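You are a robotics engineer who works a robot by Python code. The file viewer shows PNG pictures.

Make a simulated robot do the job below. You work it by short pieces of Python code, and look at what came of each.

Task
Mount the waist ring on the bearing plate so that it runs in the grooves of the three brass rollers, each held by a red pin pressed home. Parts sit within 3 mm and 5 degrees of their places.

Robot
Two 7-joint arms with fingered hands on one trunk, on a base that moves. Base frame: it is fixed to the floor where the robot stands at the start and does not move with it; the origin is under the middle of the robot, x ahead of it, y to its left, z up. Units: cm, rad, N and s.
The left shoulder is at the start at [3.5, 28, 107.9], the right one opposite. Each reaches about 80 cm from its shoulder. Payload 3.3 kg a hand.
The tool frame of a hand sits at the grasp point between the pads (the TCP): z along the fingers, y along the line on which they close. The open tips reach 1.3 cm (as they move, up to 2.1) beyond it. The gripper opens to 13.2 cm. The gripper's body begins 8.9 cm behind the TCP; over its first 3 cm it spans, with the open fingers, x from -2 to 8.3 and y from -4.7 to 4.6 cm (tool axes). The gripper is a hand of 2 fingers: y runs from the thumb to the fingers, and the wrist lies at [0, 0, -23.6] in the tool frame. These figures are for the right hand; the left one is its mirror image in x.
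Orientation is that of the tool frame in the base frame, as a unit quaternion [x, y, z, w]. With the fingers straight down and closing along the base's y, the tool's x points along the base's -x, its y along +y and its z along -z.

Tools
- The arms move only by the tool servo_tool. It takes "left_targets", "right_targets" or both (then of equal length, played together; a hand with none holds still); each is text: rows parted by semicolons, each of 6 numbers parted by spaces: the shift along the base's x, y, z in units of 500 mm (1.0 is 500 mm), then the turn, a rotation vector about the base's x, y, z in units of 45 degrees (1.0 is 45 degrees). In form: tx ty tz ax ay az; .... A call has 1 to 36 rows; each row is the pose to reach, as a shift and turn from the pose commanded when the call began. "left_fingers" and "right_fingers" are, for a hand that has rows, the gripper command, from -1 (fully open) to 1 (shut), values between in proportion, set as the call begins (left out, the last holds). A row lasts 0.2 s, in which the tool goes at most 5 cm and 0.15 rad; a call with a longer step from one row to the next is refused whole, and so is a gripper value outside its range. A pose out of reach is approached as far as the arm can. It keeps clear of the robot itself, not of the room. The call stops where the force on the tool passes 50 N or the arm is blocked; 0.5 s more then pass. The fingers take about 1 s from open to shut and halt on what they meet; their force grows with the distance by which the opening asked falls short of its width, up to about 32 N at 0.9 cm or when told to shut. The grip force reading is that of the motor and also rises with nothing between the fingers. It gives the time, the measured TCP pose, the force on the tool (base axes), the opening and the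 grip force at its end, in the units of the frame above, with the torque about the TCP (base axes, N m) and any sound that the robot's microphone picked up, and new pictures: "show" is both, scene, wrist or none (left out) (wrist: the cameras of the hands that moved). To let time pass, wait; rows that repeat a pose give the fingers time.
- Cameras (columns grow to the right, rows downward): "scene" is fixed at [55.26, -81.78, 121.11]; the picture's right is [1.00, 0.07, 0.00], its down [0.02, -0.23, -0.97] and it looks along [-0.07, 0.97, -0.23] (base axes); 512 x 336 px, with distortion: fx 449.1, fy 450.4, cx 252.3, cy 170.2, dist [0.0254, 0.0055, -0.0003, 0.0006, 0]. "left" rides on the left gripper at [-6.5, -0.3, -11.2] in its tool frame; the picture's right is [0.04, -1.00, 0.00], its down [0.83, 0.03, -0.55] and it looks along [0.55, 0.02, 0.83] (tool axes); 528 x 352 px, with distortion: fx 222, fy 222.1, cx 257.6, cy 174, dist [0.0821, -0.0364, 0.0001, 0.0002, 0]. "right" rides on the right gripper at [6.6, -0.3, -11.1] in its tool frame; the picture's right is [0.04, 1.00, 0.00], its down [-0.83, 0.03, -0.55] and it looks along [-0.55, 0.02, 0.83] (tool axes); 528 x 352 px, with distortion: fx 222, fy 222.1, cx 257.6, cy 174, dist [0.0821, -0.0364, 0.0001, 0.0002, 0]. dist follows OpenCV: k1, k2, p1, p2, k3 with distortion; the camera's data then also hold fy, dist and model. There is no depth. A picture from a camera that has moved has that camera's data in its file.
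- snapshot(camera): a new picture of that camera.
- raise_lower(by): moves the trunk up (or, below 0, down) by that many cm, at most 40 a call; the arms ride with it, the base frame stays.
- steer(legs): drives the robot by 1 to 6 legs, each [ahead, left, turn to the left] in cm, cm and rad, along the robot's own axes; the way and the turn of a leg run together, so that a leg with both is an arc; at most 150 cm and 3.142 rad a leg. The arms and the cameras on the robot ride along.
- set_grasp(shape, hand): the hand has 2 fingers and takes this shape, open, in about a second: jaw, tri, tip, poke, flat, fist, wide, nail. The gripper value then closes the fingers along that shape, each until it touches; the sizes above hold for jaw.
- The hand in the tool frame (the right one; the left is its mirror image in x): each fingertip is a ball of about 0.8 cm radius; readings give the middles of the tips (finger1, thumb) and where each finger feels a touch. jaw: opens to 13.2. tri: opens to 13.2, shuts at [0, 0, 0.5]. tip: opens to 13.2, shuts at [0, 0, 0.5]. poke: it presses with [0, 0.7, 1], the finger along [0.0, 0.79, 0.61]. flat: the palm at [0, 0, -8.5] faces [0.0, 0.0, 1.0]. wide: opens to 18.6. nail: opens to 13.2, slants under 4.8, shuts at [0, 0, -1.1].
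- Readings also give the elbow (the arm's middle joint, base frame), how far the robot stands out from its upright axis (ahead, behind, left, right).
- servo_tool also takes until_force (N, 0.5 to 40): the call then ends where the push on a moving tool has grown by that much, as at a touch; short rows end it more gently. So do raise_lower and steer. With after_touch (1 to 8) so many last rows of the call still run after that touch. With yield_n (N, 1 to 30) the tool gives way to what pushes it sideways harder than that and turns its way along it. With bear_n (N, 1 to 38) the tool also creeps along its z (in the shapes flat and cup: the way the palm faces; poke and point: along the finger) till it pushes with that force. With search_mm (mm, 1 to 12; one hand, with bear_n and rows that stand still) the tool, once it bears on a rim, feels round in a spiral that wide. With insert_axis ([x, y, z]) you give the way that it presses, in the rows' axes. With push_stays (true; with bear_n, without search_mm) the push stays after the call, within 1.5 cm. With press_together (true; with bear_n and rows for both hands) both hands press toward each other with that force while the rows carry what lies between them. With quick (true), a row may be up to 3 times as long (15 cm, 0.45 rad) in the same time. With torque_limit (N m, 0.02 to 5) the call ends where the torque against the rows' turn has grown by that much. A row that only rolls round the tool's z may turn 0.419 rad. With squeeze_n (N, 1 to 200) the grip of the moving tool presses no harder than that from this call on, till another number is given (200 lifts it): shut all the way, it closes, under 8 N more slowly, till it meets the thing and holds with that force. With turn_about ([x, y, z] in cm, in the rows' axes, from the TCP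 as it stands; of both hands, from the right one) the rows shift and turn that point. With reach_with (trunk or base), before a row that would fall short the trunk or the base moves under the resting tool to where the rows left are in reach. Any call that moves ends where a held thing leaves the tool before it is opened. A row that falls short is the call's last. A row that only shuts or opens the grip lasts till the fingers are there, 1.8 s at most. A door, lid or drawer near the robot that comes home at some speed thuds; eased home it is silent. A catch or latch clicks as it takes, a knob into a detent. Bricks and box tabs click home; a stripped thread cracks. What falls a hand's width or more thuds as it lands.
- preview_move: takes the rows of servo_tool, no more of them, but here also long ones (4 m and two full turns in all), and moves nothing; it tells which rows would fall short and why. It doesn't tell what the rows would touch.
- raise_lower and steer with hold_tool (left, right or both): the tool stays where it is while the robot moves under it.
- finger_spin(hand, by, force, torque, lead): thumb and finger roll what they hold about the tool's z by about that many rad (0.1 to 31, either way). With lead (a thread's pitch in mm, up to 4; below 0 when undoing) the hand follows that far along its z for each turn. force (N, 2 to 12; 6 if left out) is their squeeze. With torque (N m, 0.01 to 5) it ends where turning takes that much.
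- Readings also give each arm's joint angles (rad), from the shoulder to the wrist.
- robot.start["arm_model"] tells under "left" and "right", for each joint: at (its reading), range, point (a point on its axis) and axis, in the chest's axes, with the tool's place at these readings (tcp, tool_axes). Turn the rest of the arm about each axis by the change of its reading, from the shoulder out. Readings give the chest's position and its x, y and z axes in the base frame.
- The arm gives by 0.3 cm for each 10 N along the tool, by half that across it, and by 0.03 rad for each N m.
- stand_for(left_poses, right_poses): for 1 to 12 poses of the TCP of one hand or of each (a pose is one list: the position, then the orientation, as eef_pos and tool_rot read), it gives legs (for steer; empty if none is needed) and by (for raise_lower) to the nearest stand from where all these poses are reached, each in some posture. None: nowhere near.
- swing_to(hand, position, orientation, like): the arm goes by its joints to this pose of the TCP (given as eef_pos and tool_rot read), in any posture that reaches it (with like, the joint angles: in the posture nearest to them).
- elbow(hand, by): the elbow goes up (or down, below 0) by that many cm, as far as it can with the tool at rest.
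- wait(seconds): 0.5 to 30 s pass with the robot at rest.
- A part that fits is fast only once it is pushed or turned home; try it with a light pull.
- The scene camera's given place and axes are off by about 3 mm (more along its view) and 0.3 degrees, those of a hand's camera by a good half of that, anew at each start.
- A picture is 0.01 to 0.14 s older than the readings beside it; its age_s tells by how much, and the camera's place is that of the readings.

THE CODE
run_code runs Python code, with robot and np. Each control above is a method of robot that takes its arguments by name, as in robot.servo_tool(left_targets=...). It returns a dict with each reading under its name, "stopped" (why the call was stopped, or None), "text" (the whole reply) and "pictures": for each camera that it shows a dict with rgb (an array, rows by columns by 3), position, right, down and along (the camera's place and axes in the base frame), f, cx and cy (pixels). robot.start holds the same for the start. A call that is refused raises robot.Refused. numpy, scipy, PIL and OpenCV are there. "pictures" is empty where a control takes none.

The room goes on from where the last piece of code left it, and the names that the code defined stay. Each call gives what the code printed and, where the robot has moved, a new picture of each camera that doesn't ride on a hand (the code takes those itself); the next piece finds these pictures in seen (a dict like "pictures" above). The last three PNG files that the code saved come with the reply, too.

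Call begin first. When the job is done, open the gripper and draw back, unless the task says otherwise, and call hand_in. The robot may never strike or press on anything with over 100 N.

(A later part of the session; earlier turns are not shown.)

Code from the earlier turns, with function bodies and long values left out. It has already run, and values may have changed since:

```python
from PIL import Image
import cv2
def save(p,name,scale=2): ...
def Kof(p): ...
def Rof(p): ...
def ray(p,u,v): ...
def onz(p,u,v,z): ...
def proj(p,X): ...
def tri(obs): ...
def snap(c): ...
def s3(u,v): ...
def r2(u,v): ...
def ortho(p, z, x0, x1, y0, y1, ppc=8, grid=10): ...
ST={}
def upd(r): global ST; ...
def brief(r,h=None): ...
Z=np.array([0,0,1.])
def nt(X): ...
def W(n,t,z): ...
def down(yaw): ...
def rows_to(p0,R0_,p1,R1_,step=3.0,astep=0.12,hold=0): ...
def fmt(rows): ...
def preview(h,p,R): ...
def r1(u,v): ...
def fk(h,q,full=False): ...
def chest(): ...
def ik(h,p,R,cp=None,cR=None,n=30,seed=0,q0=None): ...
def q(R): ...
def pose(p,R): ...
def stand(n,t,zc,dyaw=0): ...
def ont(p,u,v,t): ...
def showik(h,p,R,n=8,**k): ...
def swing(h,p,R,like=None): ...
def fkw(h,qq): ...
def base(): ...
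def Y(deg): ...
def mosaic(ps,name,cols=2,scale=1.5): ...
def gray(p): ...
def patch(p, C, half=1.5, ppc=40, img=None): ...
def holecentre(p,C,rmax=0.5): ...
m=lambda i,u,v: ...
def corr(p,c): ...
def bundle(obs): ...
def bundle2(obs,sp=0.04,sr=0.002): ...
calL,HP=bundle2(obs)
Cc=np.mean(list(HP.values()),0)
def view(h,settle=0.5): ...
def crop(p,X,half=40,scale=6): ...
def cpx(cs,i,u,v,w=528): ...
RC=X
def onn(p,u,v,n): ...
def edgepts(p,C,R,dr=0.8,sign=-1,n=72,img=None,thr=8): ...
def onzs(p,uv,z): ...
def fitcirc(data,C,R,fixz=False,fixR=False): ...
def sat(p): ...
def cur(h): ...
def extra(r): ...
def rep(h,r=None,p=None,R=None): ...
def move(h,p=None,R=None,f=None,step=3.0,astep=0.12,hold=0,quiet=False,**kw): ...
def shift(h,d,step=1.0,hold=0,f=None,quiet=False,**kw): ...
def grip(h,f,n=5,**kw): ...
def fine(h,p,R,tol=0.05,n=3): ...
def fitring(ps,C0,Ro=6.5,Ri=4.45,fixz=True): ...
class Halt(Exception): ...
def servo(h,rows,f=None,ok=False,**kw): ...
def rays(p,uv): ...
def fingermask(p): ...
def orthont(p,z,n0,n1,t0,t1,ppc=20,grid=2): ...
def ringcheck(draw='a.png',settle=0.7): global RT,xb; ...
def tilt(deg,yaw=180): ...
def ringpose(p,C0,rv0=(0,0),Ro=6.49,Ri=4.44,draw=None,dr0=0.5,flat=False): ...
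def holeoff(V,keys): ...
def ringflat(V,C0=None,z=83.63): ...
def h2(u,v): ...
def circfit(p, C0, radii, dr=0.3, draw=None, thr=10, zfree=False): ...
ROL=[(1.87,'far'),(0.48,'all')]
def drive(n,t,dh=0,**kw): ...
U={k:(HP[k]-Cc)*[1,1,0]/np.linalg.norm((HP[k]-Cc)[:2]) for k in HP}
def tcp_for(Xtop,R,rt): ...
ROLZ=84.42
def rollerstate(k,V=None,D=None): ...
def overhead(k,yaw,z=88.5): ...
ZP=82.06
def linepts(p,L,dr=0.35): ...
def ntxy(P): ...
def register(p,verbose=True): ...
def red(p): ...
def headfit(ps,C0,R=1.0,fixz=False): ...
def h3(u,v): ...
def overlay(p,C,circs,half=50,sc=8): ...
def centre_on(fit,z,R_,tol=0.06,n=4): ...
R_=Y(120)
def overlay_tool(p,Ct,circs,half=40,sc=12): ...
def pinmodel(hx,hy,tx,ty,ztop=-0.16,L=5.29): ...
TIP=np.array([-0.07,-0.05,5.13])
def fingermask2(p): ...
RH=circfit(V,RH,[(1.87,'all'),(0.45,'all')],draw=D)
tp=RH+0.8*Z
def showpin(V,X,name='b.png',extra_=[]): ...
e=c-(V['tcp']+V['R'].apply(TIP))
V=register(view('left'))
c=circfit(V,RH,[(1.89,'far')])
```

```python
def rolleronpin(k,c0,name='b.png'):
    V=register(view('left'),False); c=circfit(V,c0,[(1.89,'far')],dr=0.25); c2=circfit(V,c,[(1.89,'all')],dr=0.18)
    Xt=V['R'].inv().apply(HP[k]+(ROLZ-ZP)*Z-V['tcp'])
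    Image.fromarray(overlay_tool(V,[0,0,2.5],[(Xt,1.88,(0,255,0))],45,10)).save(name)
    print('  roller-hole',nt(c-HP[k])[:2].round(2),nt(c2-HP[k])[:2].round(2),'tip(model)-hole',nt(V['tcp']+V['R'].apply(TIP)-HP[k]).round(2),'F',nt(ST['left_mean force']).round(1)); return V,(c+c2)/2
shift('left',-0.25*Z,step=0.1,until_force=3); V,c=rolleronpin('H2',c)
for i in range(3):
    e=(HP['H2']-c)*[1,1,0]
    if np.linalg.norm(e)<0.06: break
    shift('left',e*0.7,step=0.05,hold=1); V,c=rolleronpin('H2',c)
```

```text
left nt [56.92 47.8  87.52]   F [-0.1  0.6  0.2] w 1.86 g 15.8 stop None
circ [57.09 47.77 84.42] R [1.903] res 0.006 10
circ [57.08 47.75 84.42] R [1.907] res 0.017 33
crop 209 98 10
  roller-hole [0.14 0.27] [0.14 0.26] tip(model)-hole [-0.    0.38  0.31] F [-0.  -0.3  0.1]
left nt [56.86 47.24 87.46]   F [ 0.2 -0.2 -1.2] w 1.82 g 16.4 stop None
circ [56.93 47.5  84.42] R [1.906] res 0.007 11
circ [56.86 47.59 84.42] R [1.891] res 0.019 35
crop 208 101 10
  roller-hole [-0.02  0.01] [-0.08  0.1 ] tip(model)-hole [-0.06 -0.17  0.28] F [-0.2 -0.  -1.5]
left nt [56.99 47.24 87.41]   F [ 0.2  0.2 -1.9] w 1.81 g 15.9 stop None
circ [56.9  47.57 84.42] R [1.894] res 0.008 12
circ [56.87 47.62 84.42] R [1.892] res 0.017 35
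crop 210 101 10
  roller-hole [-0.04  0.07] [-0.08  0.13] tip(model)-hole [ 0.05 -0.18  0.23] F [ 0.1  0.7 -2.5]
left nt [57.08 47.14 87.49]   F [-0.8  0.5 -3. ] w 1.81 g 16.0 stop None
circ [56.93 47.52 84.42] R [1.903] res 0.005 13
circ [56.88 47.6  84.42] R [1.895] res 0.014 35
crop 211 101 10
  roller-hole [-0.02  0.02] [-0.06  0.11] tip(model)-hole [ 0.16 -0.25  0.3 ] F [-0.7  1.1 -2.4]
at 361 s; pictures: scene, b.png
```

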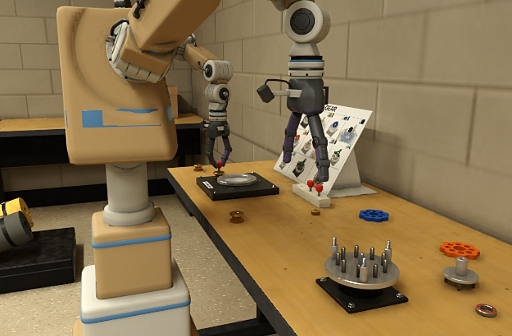

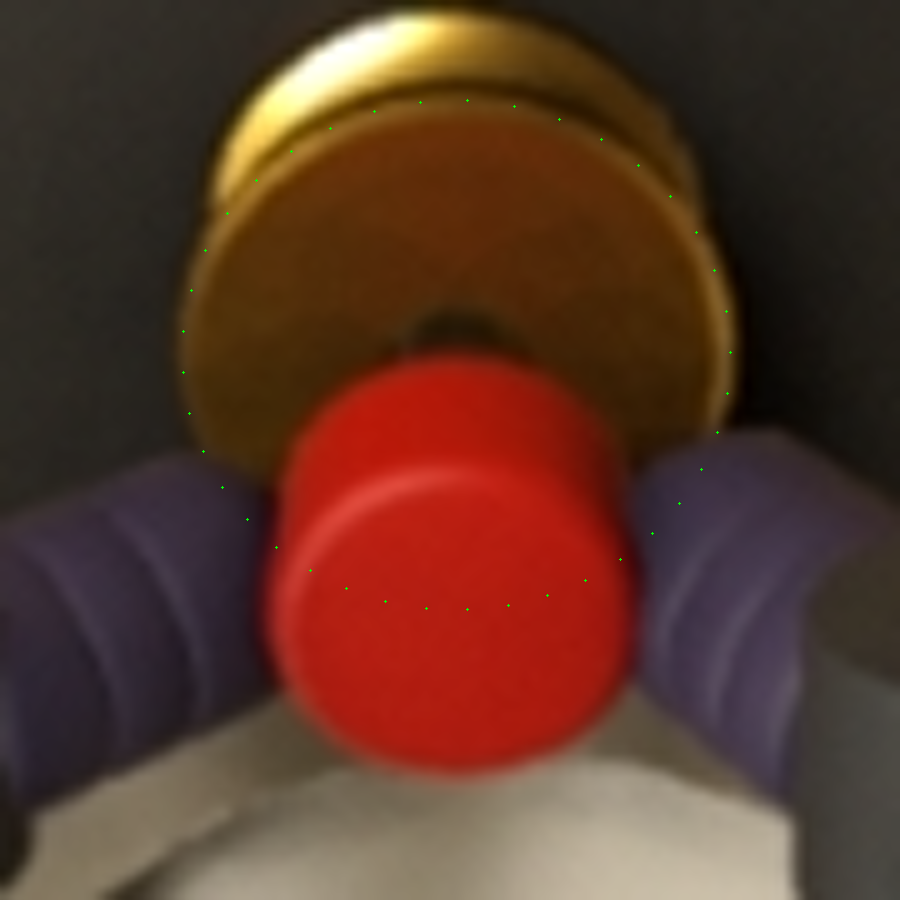

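```python
shift('left',W(-0.11,0.15,0),step=0.05,hold=1); V,c=rolleronpin('H2',c)
shift('left',-1.6*Z,step=0.08,until_force=6); V,c=rolleronpin('H2',c)
S=snap('scene'); Image.fromarray(crop(S,HP['H2']+3*Z,24,20)[0]).save('c.png'); print(ST.get('left_touch'))
```

```text
left nt [56.82 47.26 87.44]   F [ 1.3 -1.   0.2] w 1.82 g 16.0 stop None
circ [56.93 47.53 84.42] R [1.901] res 0.005 10
circ [56.87 47.6  84.42] R [1.892] res 0.018 33
crop 209 101 10
  roller-hole [-0.02  0.03] [-0.08  0.11] tip(model)-hole [-0.11 -0.14  0.25] F [1.4 0.3 0.4]
  !! ["stopped in row 6 (left hand): the force on the tool changed by as much as was asked; the commanded pose now lies on the row's line, as far along as the tool got"]
left nt [56.87 47.27 87.41]   F [ 0.5 -0.   2.4] w 1.82 g 16.0 stop stopped in row 6 (left hand): the force on the tool changed by as much as was asked; the commanded pose now lies on the row's line, as far along as the tool got
circ [56.94 47.5  84.42] R [1.905] res 0.005 10
circ [56.93 47.51 84.42] R [1.911] res 0.018 33
crop 209 101 10
  roller-hole [-0.    0.01] [-0.01  0.01] tip(model)-hole [-0.1  -0.13  0.23] F [ 1.1 -0.6  1.8]
[[-0.14, 1.01, 0.53], [-0.11, -1.08, 0.42]]
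at 365 s; pictures: scene, b.png, c.png
```

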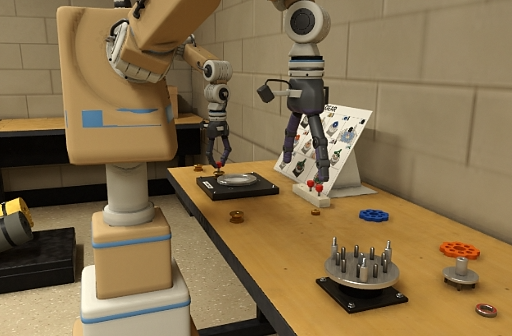

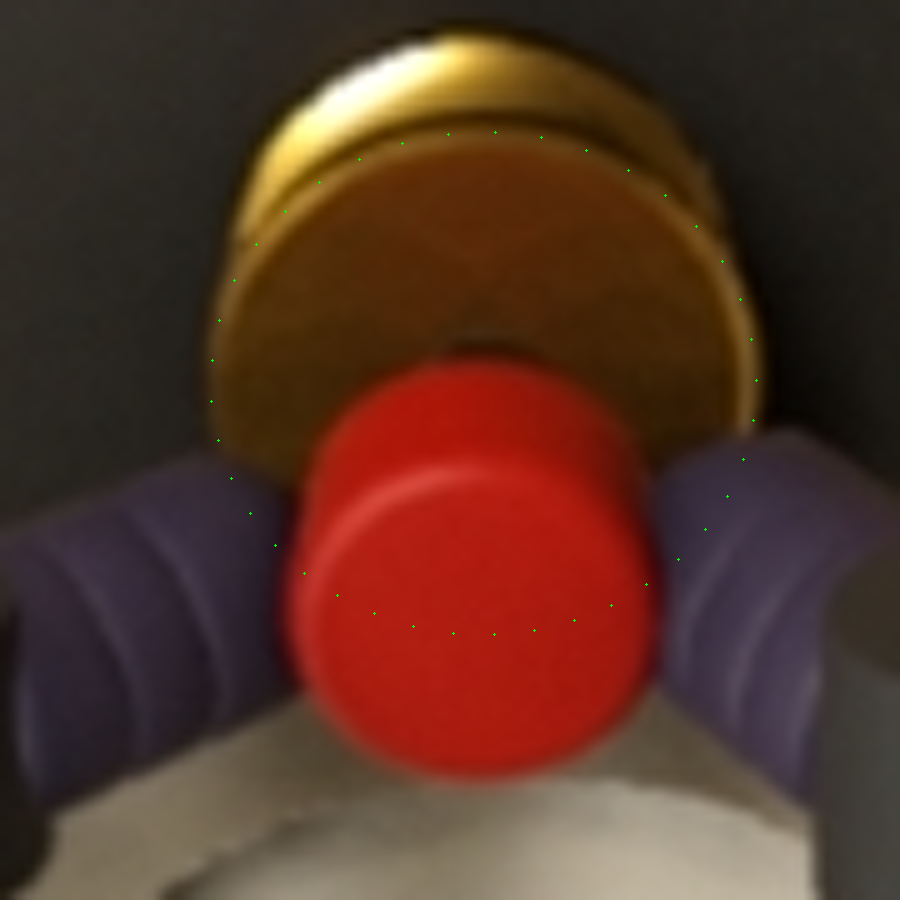

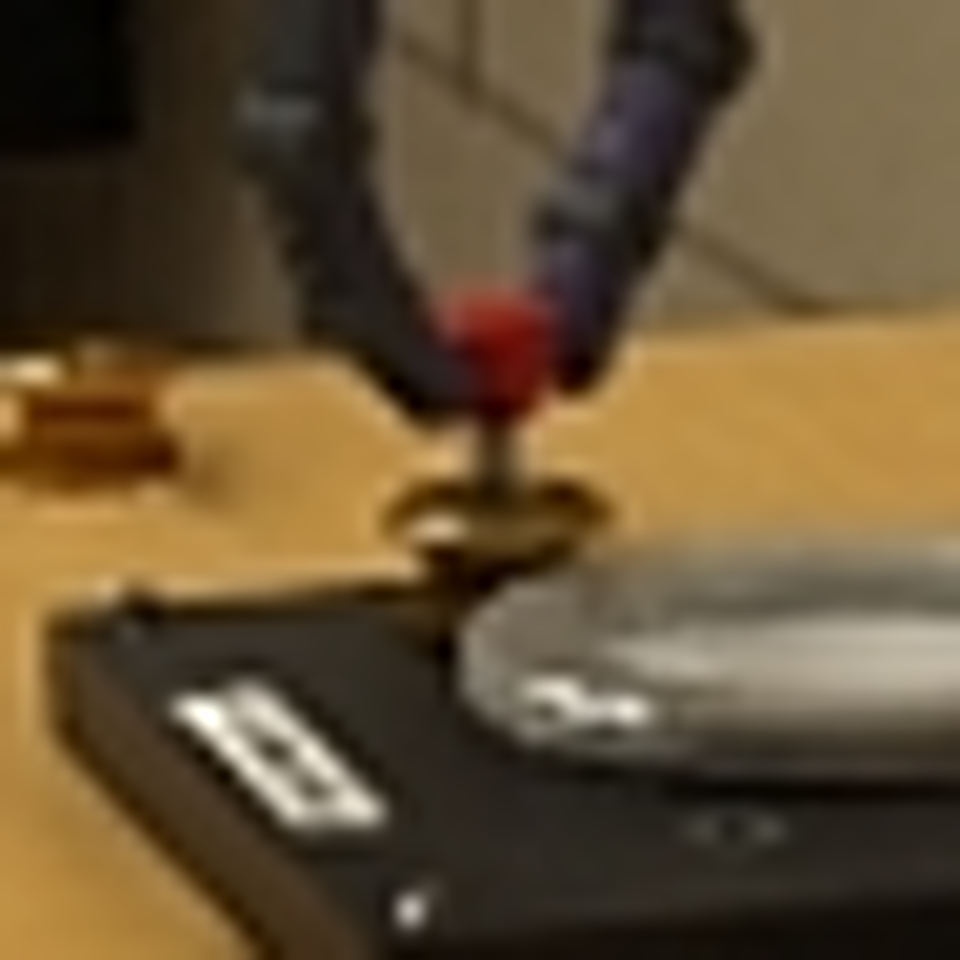

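```python
shift('left',W(0.04,0.08,-1.5),step=0.08,until_force=12); V,c=rolleronpin('H2',c); print(ST.get('left_touch'))
X=HP['H2'].copy(); X[2]=V['tcp'][2]+0.13; headfit([V],X,1.07,True)
```

```text
!! ["stopped in row 11 (left hand): the force on the tool changed by as much as was asked; the commanded pose now lies on the row's line, as far along as the tool got"]
left nt [56.9  47.42 87.07]   F [-0.8 -2.1 -0.8] w 1.83 g 16.0 stop stopped in row 11 (left hand): the force on the tool changed by as much as was asked; the commanded pose now lies on the row's line, as far along as the tool got
circ [56.9  47.61 84.42] R [1.899] res 0.005 9
circ [56.85 47.67 84.42] R [1.881] res 0.023 33
crop 209 99 10
  roller-hole [-0.05  0.11] [-0.1   0.18] tip(model)-hole [-0.05  0.05 -0.12] F [-0.4 -2.4 -0.6]
[[-0.09, 0.94, 0.45], [-0.1, -1.15, 0.34]]
Traceback (most recent call last):
  File "code56", line 13, in headfit
    z=C[2]; C,R_,res=fitcirc(data,C,R,fixz=fixz)
                     ~~~~~~~^^^^^^^^^^^^^^^^^^^^
  File "code22", line 26, in fitcirc
    o=least_squares(f,np.r_[C,R],loss='cauchy',f_scale=0.04); return o.x[:3],o.x[3],np.median(np.abs(o.fun))
  File "code22", line 25, in f
    return np.r_[np.concatenate([np.linalg.norm(onzs(p,uv,z)[:,:2]-x[:2],axis=1)-r_ for p,uv in data]),1e-3*(x[2]-C[2]),1e-3*(x[3]-R)]
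                                                ~~~~^^^^^^^^
  File "code22", line 20, in onzs
    n=cv2.undistortPoints(np.array(uv,float).reshape(-1,1,2),Kof(p),np.array(p['dist']))[:,0]
      ~~~~~~~~~~~~~~~~~~~^^^^^^^^^^^^^^^^^^^^^^^^^^^^^^^^^^^^^^^^^^^^^^^^^^^^^^^^^^^^^^^
cv2.error: OpenCV(4.12.0) /io/opencv/modules/calib3d/src/undistort.dispatch.cpp:347: error: (-215:Assertion failed) CV_IS_MAT(_src) && CV_IS_MAT(_dst) && (_src->rows == 1 || _src->cols == 1) && (_dst->rows == 1 || _dst->cols == 1) && _src->cols + _src->rows - 1 == _dst->rows + _dst->cols - 1 && (CV_MAT_TYPE(_src->type) == CV_32FC2 || CV_MAT_TYPE(_src->type) == CV_64FC2) && (CV_MAT_TYPE(_dst->type) == CV_32FC2 || CV_MAT_TYPE(_dst->type) == CV_64FC2) in function 'cvUndistortPointsInternal'
at 368 s; pictures: scene, b.png
```

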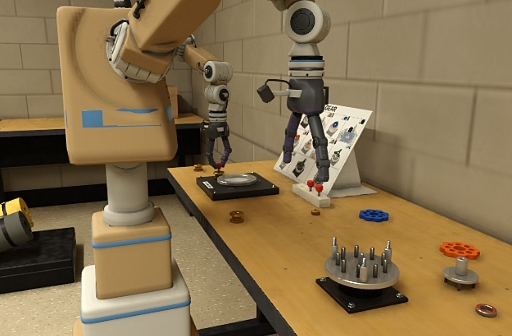

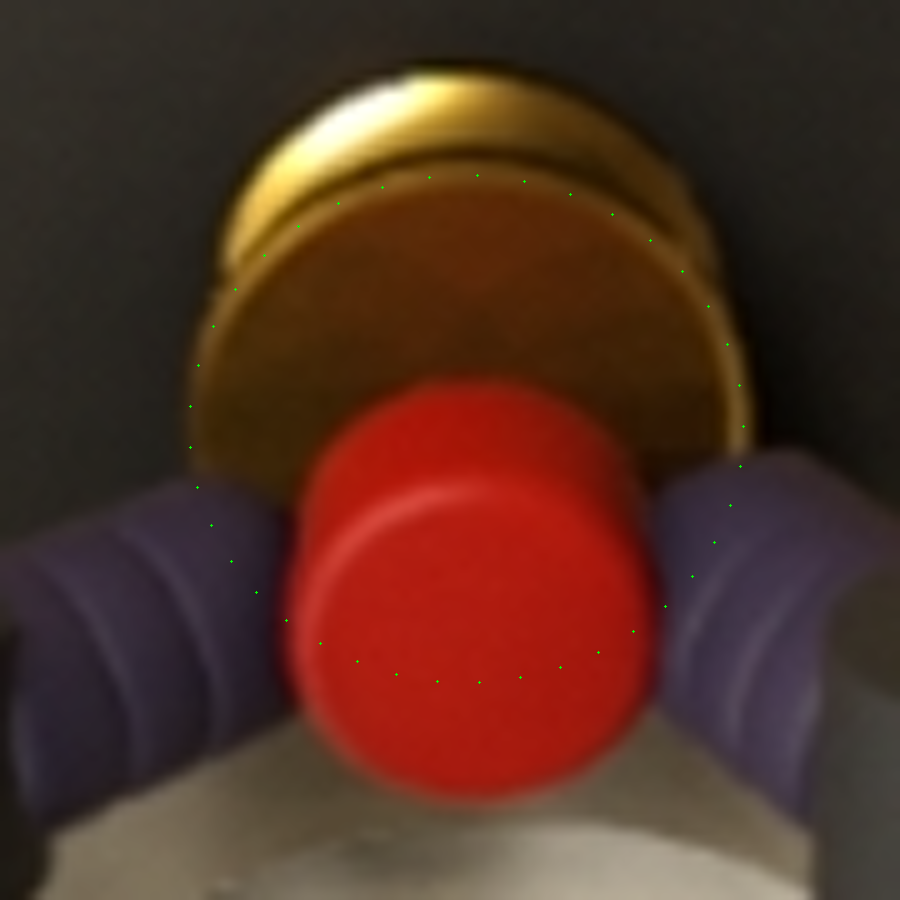

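```python
def fingermask2(p,red_=True):
    a=cv2.GaussianBlur(np.asarray(p['rgb']).astype(np.float32),(0,0),1.0)
    m=(a[...,2]>a[...,1]*1.08)&(a[...,1]>0.5*a[...,0])
    if red_: m|=((a[...,1]<0.33*a[...,0])&(a[...,0]>60))
    return cv2.dilate(m.astype(np.uint8),np.ones((7,7),np.uint8))>0
def headfit(ps,C0,R=1.0,fixz=False):
    C=np.array(C0,float)
    for it in range(4):
        data=[]
        for p in ps:
            e=edgepts(p,C,R,0.45 if it<2 else 0.25,-1,n=60,img=red(p),thr=45)
            if not len(e): continue
            P=onzs(p,e,C[2]); w=(P-p['position'])[:,:2]; k=((P-C)[:,:2]*w).sum(1)>-0.05*np.linalg.norm(w,axis=1); k&=~fingermask2(p,False)[(e[:,1]+.5).astype(int),(e[:,0]+.5).astype(int)]
            if k.sum(): data.append((p,e[k]))
        z=C[2]; C,R_,res=fitcirc(data,C,R,fixz=fixz)
        if fixz: C[2]=z
    print('head',nt(C).round(2),'R %.3f res %.3f'%(R_,res),[len(e) for p,e in data]); return C
shift('left',W(0.0,-0.08,0),step=0.05,hold=1,squeeze_n=26)
r=shift('left',W(0.0,0,-1.7),step=0.08,until_force=22); V,c=rolleronpin('H2',c); print(ST.get('left_touch'))
X=HP['H2'].copy(); X[2]=V['tcp'][2]+0.13; headfit([V],X,1.07,True)
S=snap('scene'); Image.fromarray(crop(S,HP['H2']+3*Z,24,20)[0]).save('c.png')
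```

```text
left nt [56.87 47.43 87.04]   F [-0.5 -1.9 -1.3] w 1.88 g 25.9 stop None
  !! ['heard: snap']
left nt [56.92 47.22 85.82]   F [ 2.2  1.3 13. ] w 1.94 g 26.1 stop None
circ [56.89 47.6  84.42] R [1.89] res 0.000 2
circ [56.91 47.55 84.42] R [1.908] res 0.016 25
crop 209 101 10
  roller-hole [-0.05  0.1 ] [-0.03  0.05] tip(model)-hole [ 0.03 -0.17 -1.37] F [ 2.4 -0.1 13. ]
[[-0.06, 1.04, 0.5], [-0.15, -1.11, 0.27]]
head [56.83 47.54 85.95] R 1.258 res 0.009 [17]
at 374 s; pictures: scene, b.png, c.png
```

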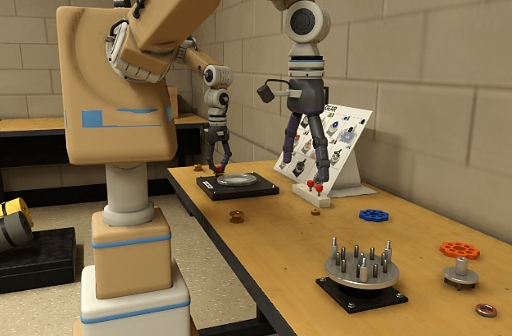

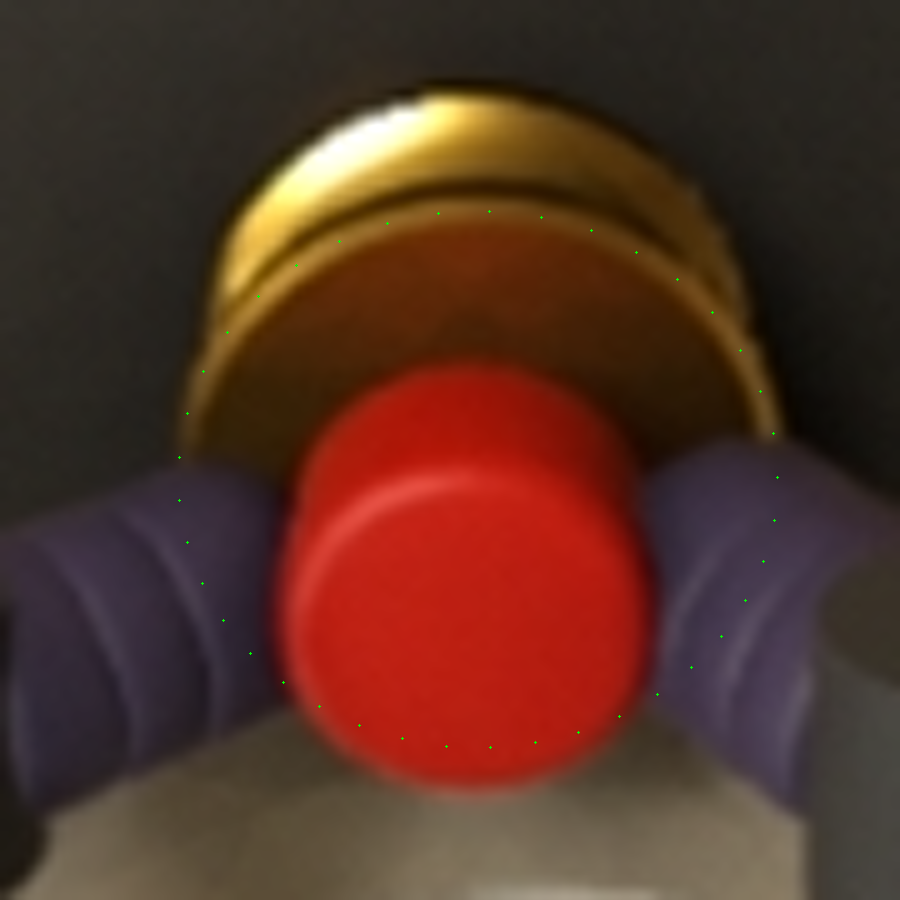

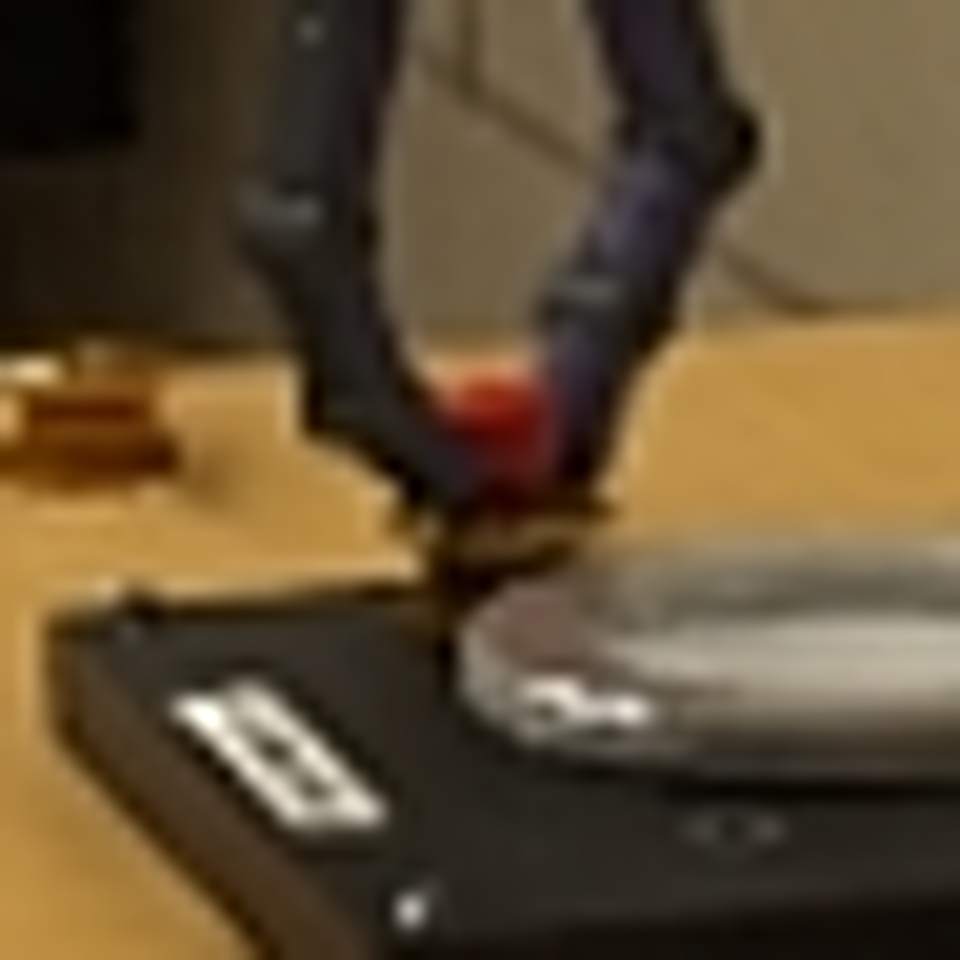

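```python
shift('left',W(0.05,0,0.35),step=0.08,hold=2); print(ST['left_mean force'])
shift('left',0.3*Z,step=0.04,until_force=4); 
V=view('left'); print(ST['left_mean force'])
grip('left',0.3,n=5)
shift('left',3*Z,step=0.7)
def pinheight(k,yaw):
    R_=Y(yaw); x=R_.apply([1,0,0]); Vs=[]
    for off,z in ((-5,89.5),(4.5,90)):
        p=HP[k]+x*off; p[2]=z; move('left',p,R_,f=-0.2,step=2,quiet=True); Vs.append(register(view('left'),False))
    X=HP[k].copy(); X[2]=86.25; c=headfit(Vs,X,1.07); print('  head-hole',nt(c-HP[k]).round(2)); return Vs,c
Vs,c=pinheight('H2',120); cr=ringflat(Vs[1]); print('ring',nt(cr-Cc)); mosaic(Vs,'a.png')
X=HP['H2'].copy(); 
Image.fromarray(overlay(Vs[0],X+2.5*Z,[(np.r_[X[:2],c[2]],1.07,(0,255,0)),(np.r_[X[:2],ROLZ],1.88,(0,255,255)),(np.r_[X[:2],ROLZ],0.8,(255,255,255))],45,10)).save('b.png')
```

```text
left nt [56.84 47.27 85.81]   F [ 1.8 -2.2  3.6] w 1.93 g 26.3 stop None
[1.44, -1.25, 3.04]
left nt [56.85 47.31 85.86]   F [ 1.3 -3.9 -3. ] w 1.9 g 25.7 stop None
[0.87, -2.3, -2.32]
left nt [56.87 47.38 85.87]   F [-0.6  1.5  0.1] w 4.75 g 0.0 stop None
  tips [[-0.03, 3.07, 0.57], [0.01, -3.17, 0.46]] []
left nt [56.99 47.56 88.87]   F [0.7 0.7 0.7] w 4.75 g 0.0 stop None
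head [56.93 47.48 85.88] R 1.183 res 0.013 [31, 39]
  head-hole [-0.01 -0.02  3.83]
ring [61.06 40.33 83.63] R 6.496 res 0.007 75
ring [ 0.163 -0.36   1.569]
at 384 s; pictures: scene, a.png, b.png
```

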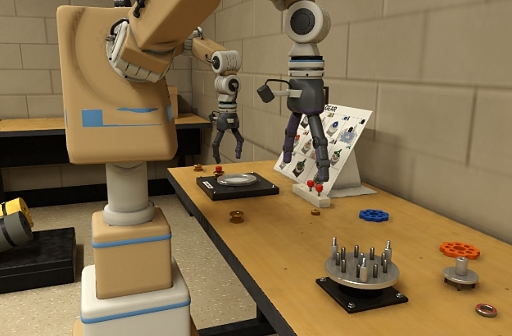

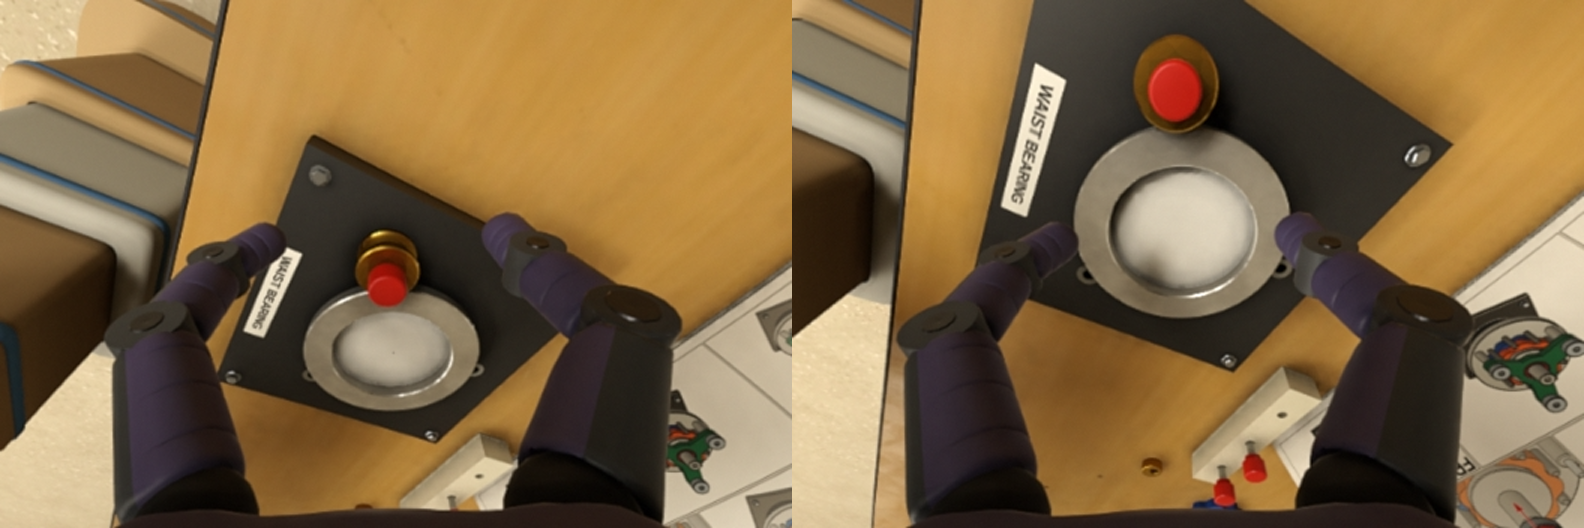

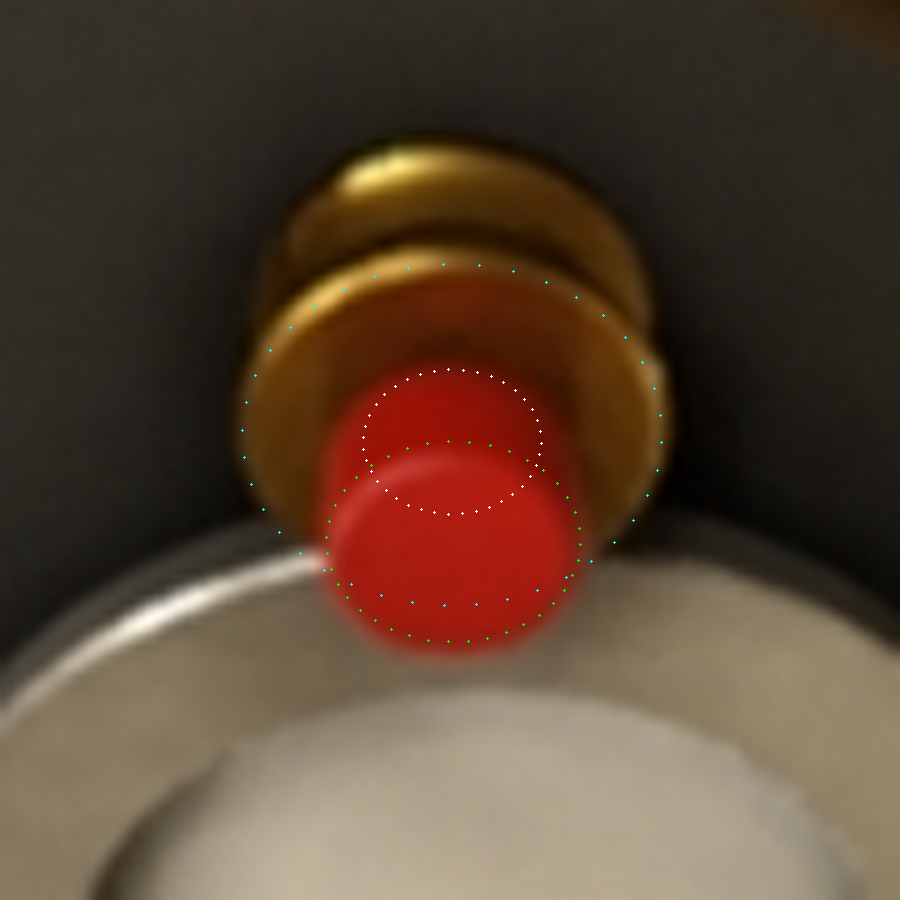

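```python
u=U['H2']; R_=Y(120)
p=cr-u*7.75; p[2]=88
move('left',p,R_,f=1,step=1.5,squeeze_n=8)
p[2]=83.65; move('left',p,R_,step=0.5,until_force=3); 
V=register(view('left'),False); c0=ringflat(V); print('ring',nt(c0-Cc).round(2),'to H2 %.2f'%np.linalg.norm((c0-HP['H2'])[:2]),ST['left_mean force'])
for i in range(3):
    r=shift('left',u*0.35,step=0.05,until_force=5)
    V=view('left'); print(ST['left_mean force'],ST.get('left_touch'),'tcp-centre radial %.2f'%((V['tcp']-Cc)@u))
    if r['stopped']: break
save(V,'a.png')
```

```text
left nt [64.94 33.72 87.89] err [-0.01  0.09 -0.11] rerr 0.008 F [ 0.6  0.2 -0.2] w 2.46 g 0.0 stop None
  !! ["stopped in row 9 (left hand): the force on the tool changed by as much as was asked; the commanded pose now lies on the row's line, as far along as the tool got"]
left nt [65.07 33.56 83.66] err [ 0.12 -0.07  0.01] rerr 0.006 F [-0.2 -0.9  1.4] w 0.01 g 8.4 stop stopped in row 9 (left hand): the force on the tool changed by as much as was asked; the commanded pose now lies on the row's line, as far along as the tool got
ring [61.   40.36 83.63] R 6.478 res 0.006 52
ring [ 0.11 -0.33  1.57] to H2 8.21 [0.02, -0.29, 0.88]
left nt [64.95 33.88 83.53]   F [0.1 0.3 0.3] w 0.01 g 8.2 stop None
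[-0.18, -0.08, 0.25] None tcp-centre radial -7.92
left nt [64.82 34.08 83.53]   F [0.2 0.1 0.4] w 0.01 g 3.5 stop None
[0.26, -0.32, 0.18] None tcp-centre radial -7.67
left nt [64.45 34.51 83.58]   F [-0.1 -0.7  0.4] w 0.01 g 3.5 stop None
[0.28, 0.18, 0.42] None tcp-centre radial -7.15
at 396 s; pictures: scene, a.png
```

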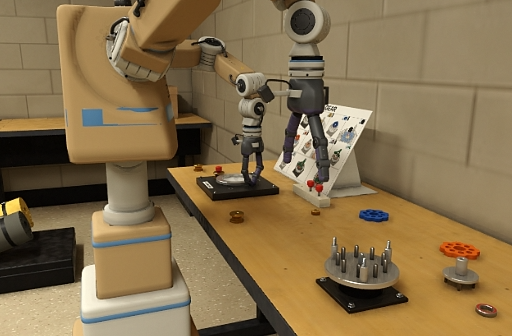

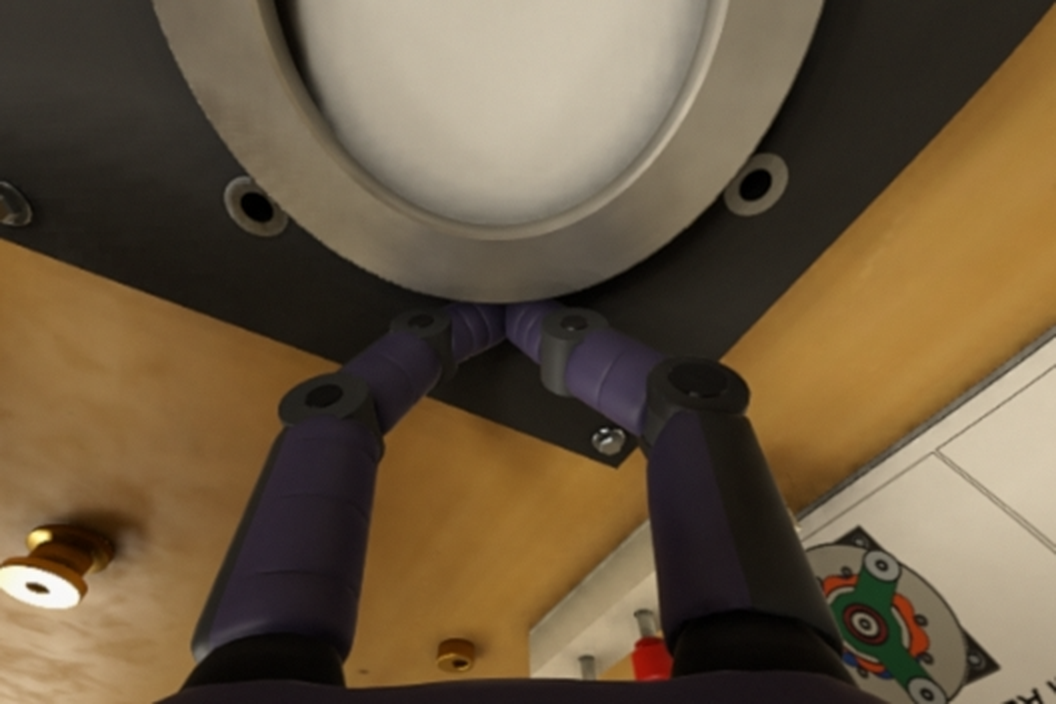

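```python
def ringnow(V=None):
    V=register(V or view('left'),False); c0=ringflat(V); print('  ring off',nt(c0-Cc)[:2].round(2),{k:round(float(np.linalg.norm((c0-HP[k])[:2])),2) for k in HP},'F',nt(ST['left_mean force']).round(1)); return V,c0
V,c0=ringnow(V)
r=shift('left',u*0.3,step=0.04,until_force=3); V,c0=ringnow()
shift('left',-u*0.6,step=0.2); shift('left',6*Z,step=1)
move('left',W(60,43,90),R_,f=-1); V,c0=ringnow(); save(V,'a.png')
```

```text
ring [60.81 40.76 83.63] R 6.448 res 0.011 50
  ring off [-0.09  0.07] {'H1': 7.88, 'H2': 7.77, 'H3': 7.96} F [0.3 0.  0.4]
  !! ["stopped in row 7 (left hand): the force on the tool changed by as much as was asked; the commanded pose now lies on the row's line, as far along as the tool got"]
left nt [64.38 34.55 83.61]   F [ 1.4 -2.6 -0.4] w 0.01 g 5.6 stop stopped in row 7 (left hand): the force on the tool changed by as much as was asked; the commanded pose now lies on the row's line, as far along as the tool got
ring [60.73 40.77 83.63] R 6.470 res 0.008 49
  ring off [-0.16  0.08] {'H1': 7.86, 'H2': 7.72, 'H3': 8.03} F [ 1.4 -2.2  0.2]
left nt [64.85 34.04 83.68]   F [ 0.8 -0.7  0. ] w 0.01 g 8.6 stop None
left nt [64.82 34.   89.63]   F [ 0.6  0.3 -0.2] w 0.01 g 8.5 stop None
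left nt [59.87 43.24 89.86] err [-0.13  0.24 -0.14] rerr 0.005 F [-0.5  0.4  0.7] w 13.09 g 0.0 stop None
ring [60.74 40.77 83.63] R 6.495 res 0.008 90
  ring off [-0.16  0.08] {'H1': 7.86, 'H2': 7.72, 'H3': 8.03} F [-0.1  0.   0. ]
at 403 s; pictures: scene, a.png
```

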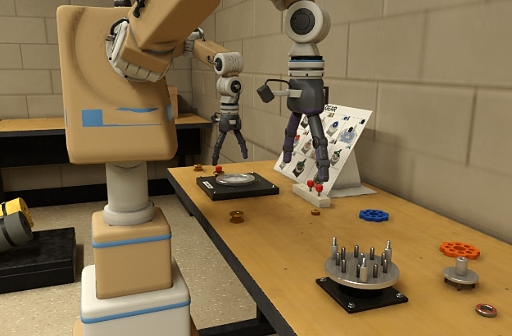

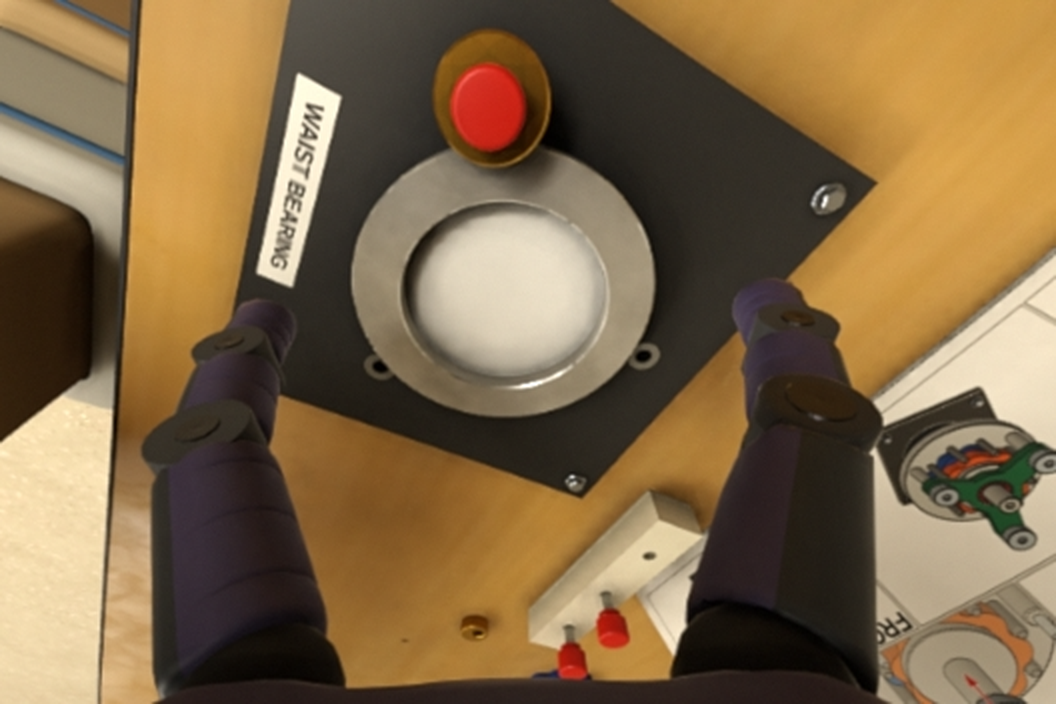

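```python
def pickroller(X,R_,sq=14):
    X=np.array(X,float); X[2]=82.33
    p=X.copy(); p[2]=90; move('left',p,R_,f=0.15,step=2.5,astep=0.1)
    V=view('left'); D=[]; X=circfit(V,X,ROL,dr=0.4,draw=D); p=X.copy(); p[2]=84.5
    move('left',p,R_,step=0.8); print(ST['left_joint angles'])
    V,c=centre_on(lambda V:circfit(V,X,ROL),81.62,R_,tol=0.08,n=4)
    circfit(V,X,ROL,draw=D)
    assert np.linalg.norm((c-V['tcp'])[:2])<0.25
    grip('left',1,n=6,squeeze_n=sq)
    V=view('left'); c=circfit(V,X,ROL,draw=D); rt=V['R'].inv().apply(c-V['tcp']); print('in tool',rt.round(2))
    shift('left',1.2*Z,step=0.3)
    V=view('left',1); c=circfit(V,V['tcp']+V['R'].apply(rt),ROL,draw=D); rt=V['R'].inv().apply(c-V['tcp']); print('in tool',rt.round(2),ST['left_mean force'],ST.get('left_touch'))
    Image.fromarray(np.vstack([np.hstack(D[:2]),np.hstack(D[2:])])).save('b.png'); return rt
move('left',W(60,52,92),Y(150),f=0.15)
RT_=pickroller(RC,Y(180))
```

```text
left nt [60.24 51.95 92.15] err [ 0.24 -0.05  0.15] rerr 0.006 F [0.9 0.6 0.9] w 5.62 g 0.0 stop None
left nt [54.55 70.21 90.11] err [-0.39 -0.19  0.11] rerr 0.002 F [-0.6 -0.4  0.8] w 5.58 g 0.0 stop None
circ [54.82 70.52 82.33] R [1.894 0.446] res 0.019 95
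left nt [55.   70.5  84.52] err [ 0.18 -0.02  0.02] rerr 0.003 F [0.6 0.4 0.4] w 5.58 g 0.0 stop None
[1.787, 1.302, -2.206, 1.546, -1.129, 0.063, 0.239]
circ [54.96 70.45 82.33] R [1.881 0.452] res 0.020 95
  err [-0.04 -0.07 -2.9 ]
circ [54.84 70.43 82.33] R [1.867 0.436] res 0.014 97
  err [-0.15 -0.12  0.13]
circ [54.85 70.42 82.33] R [1.85  0.429] res 0.015 98
  err [-0.16 -0.    0.21]
circ [54.9  70.39 82.33] R [1.89  0.442] res 0.012 96
  err [ 0.13 -0.01 -0.11]
circ [54.9  70.39 82.33] R [1.89  0.442] res 0.012 96
left nt [54.77 70.41 81.68]   F [-0.8  0.5 -0.2] w 2.87 g 13.5 stop None
  tips [[-0.05, 2.19, 0.46], [-0.01, -1.93, 0.39]] [('left_touch', [[0.02, 2.02, 0.44], [-0.05, -1.64, -0.12]])]
circ [54.98 70.24 82.33] R [1.879 0.434] res 0.028 86
in tool [ 0.22  0.17 -0.65]
left nt [54.81 70.55 83.01]   F [-0.2 -1.1 -1.1] w 2.87 g 14.0 stop None
circ [55.12 70.34 83.65] R [1.803 0.515] res 0.020 87
in tool [ 0.31  0.23 -0.65] [0.07, -0.1, -1.49] [[-0.05, 2.0, 0.36], [-0.02, -1.58, -0.19]]
at 420 s; pictures: scene, b.png
```

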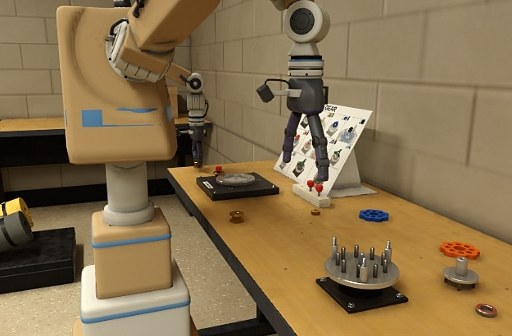

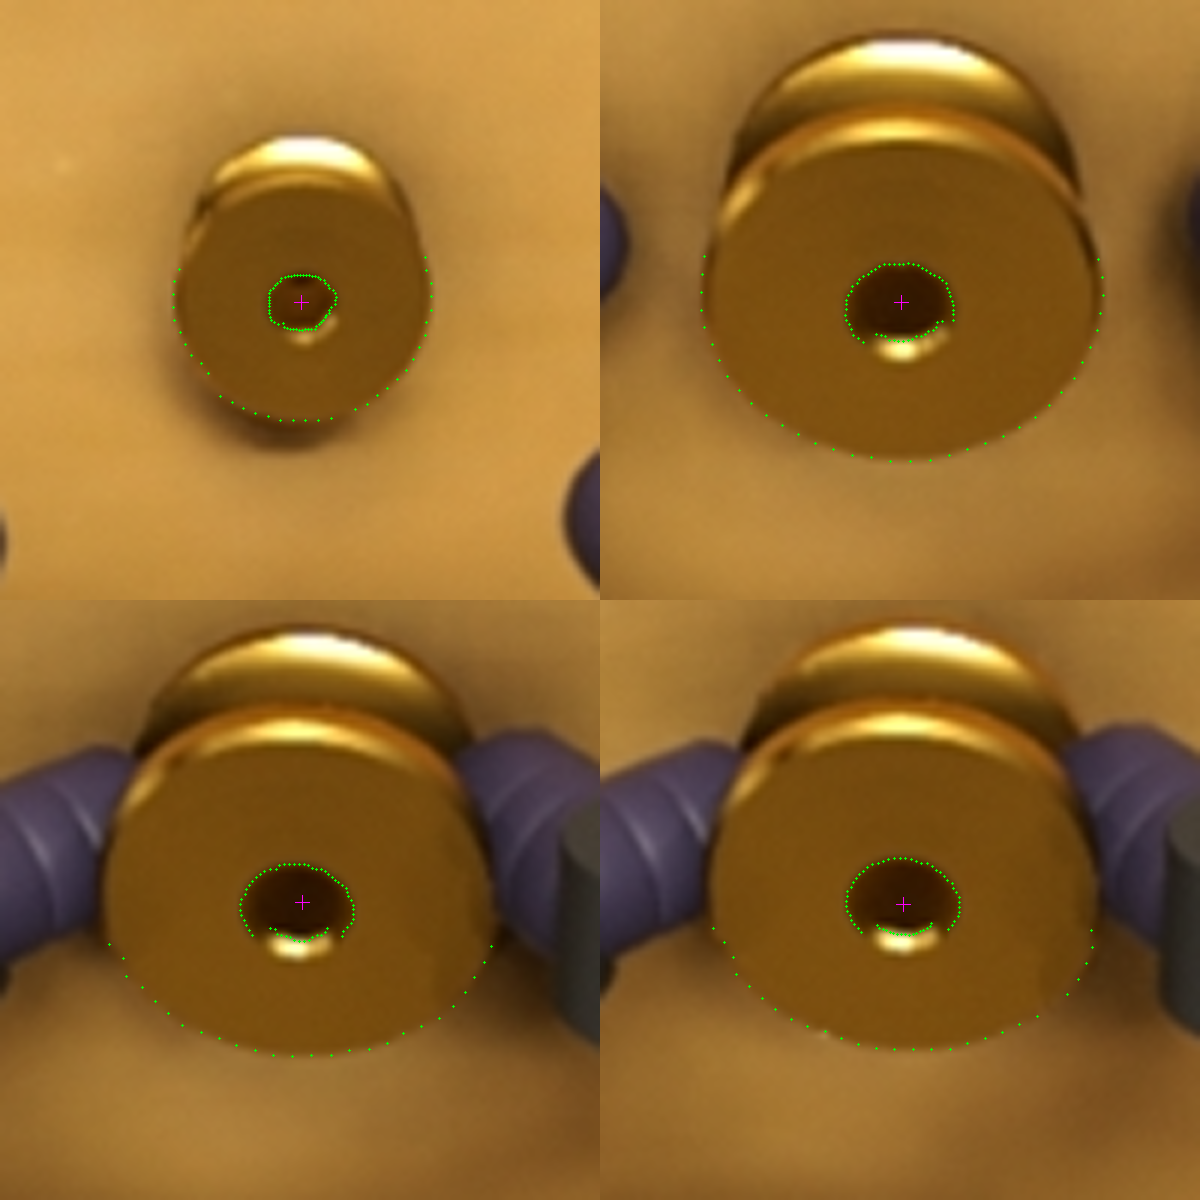

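```python
def setdown(k,R_,out=1.1):
    top=HP[k]+out*U[k]; top[2]=90.5
    p=cur('left')[0]; p[2]=90; move('left',p,None,step=1.0)
    move('left',tcp_for(top,R_,RT_),R_,step=1.5,astep=0.07)
    top[2]=86.3; move('left',tcp_for(top,R_,RT_),R_,step=0.7); fine('left',tcp_for(top,R_,RT_),R_,tol=0.1)
    V=view('left'); c=circfit(V,V['tcp']+V['R'].apply(RT_),ROL); print(V['R'].inv().apply(c-V['tcp']).round(2),ST['left_joint angles'],'to ring %.2f'%np.linalg.norm((c-c0)[:2]))
    assert np.linalg.norm((c-c0)[:2])>8.65
    shift('left',-2.3*Z,step=0.12,until_force=3)
    print('top z by hand',cur('left')[0][2]-RT_[2])
    assert cur('left')[0][2]-RT_[2]<ROLZ+0.3
    grip('left',0.25,n=5)
    V=register(view('left'),False); C=c.copy(); C[2]=ROLZ; c=circfit(V,C,ROL); print('roller-hole',nt(c-HP[k]).round(2)); save(V,'a.png'); return c
c=setdown('H3',Y(180),1.0)
```

```text
left nt [54.87 70.34 89.89] err [ 0.06 -0.23 -0.11] rerr 0.003 F [-0.2 -0.1 -1. ] w 2.87 g 13.4 stop None
left nt [69.63 40.98 89.69] err [ 0.17  0.05 -0.16] rerr 0.003 F [-0.5 -0.8 -1.3] w 2.86 g 13.8 stop None
left nt [69.31 41.06 85.74] err [-0.15  0.13  0.1 ] rerr 0.002 F [ 0.3 -0.  -1.8] w 2.69 g 14.1 stop None
left nt [69.43 40.89 85.72] err [-0.03 -0.04  0.07] rerr 0.005 F [ 0.2 -0.3 -2. ] w 2.69 g 14.3 stop None
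circ [69.63 40.8  86.38] R [1.854 0.424] res 0.020 86
[ 0.21  0.1  -0.65] [1.648, 0.4, -2.021, 1.318, -1.171, 0.157, 0.935] to ring 8.90
  !! ["stopped in row 19 (left hand): the force on the tool changed by as much as was asked; the commanded pose now lies on the row's line, as far along as the tool got"]
left nt [69.58 41.07 83.73]   F [ 0.3  0.4 -1.3] w 2.66 g 14.3 stop stopped in row 19 (left hand): the force on the tool changed by as much as was asked; the commanded pose now lies on the row's line, as far along as the tool got
top z by hand 84.38116611804081
left nt [69.57 41.1  83.73]   F [ 0.1  0.5 -0.4] w 5.05 g 0.1 stop None
  tips [[0.01, 3.29, 0.55], [-0.01, -3.39, 0.5]] []
circ [69.6  40.9  84.42] R [1.888 0.422] res 0.013 97
roller-hole [0.84 0.2  2.37]
at 438 s; pictures: scene, a.png
```

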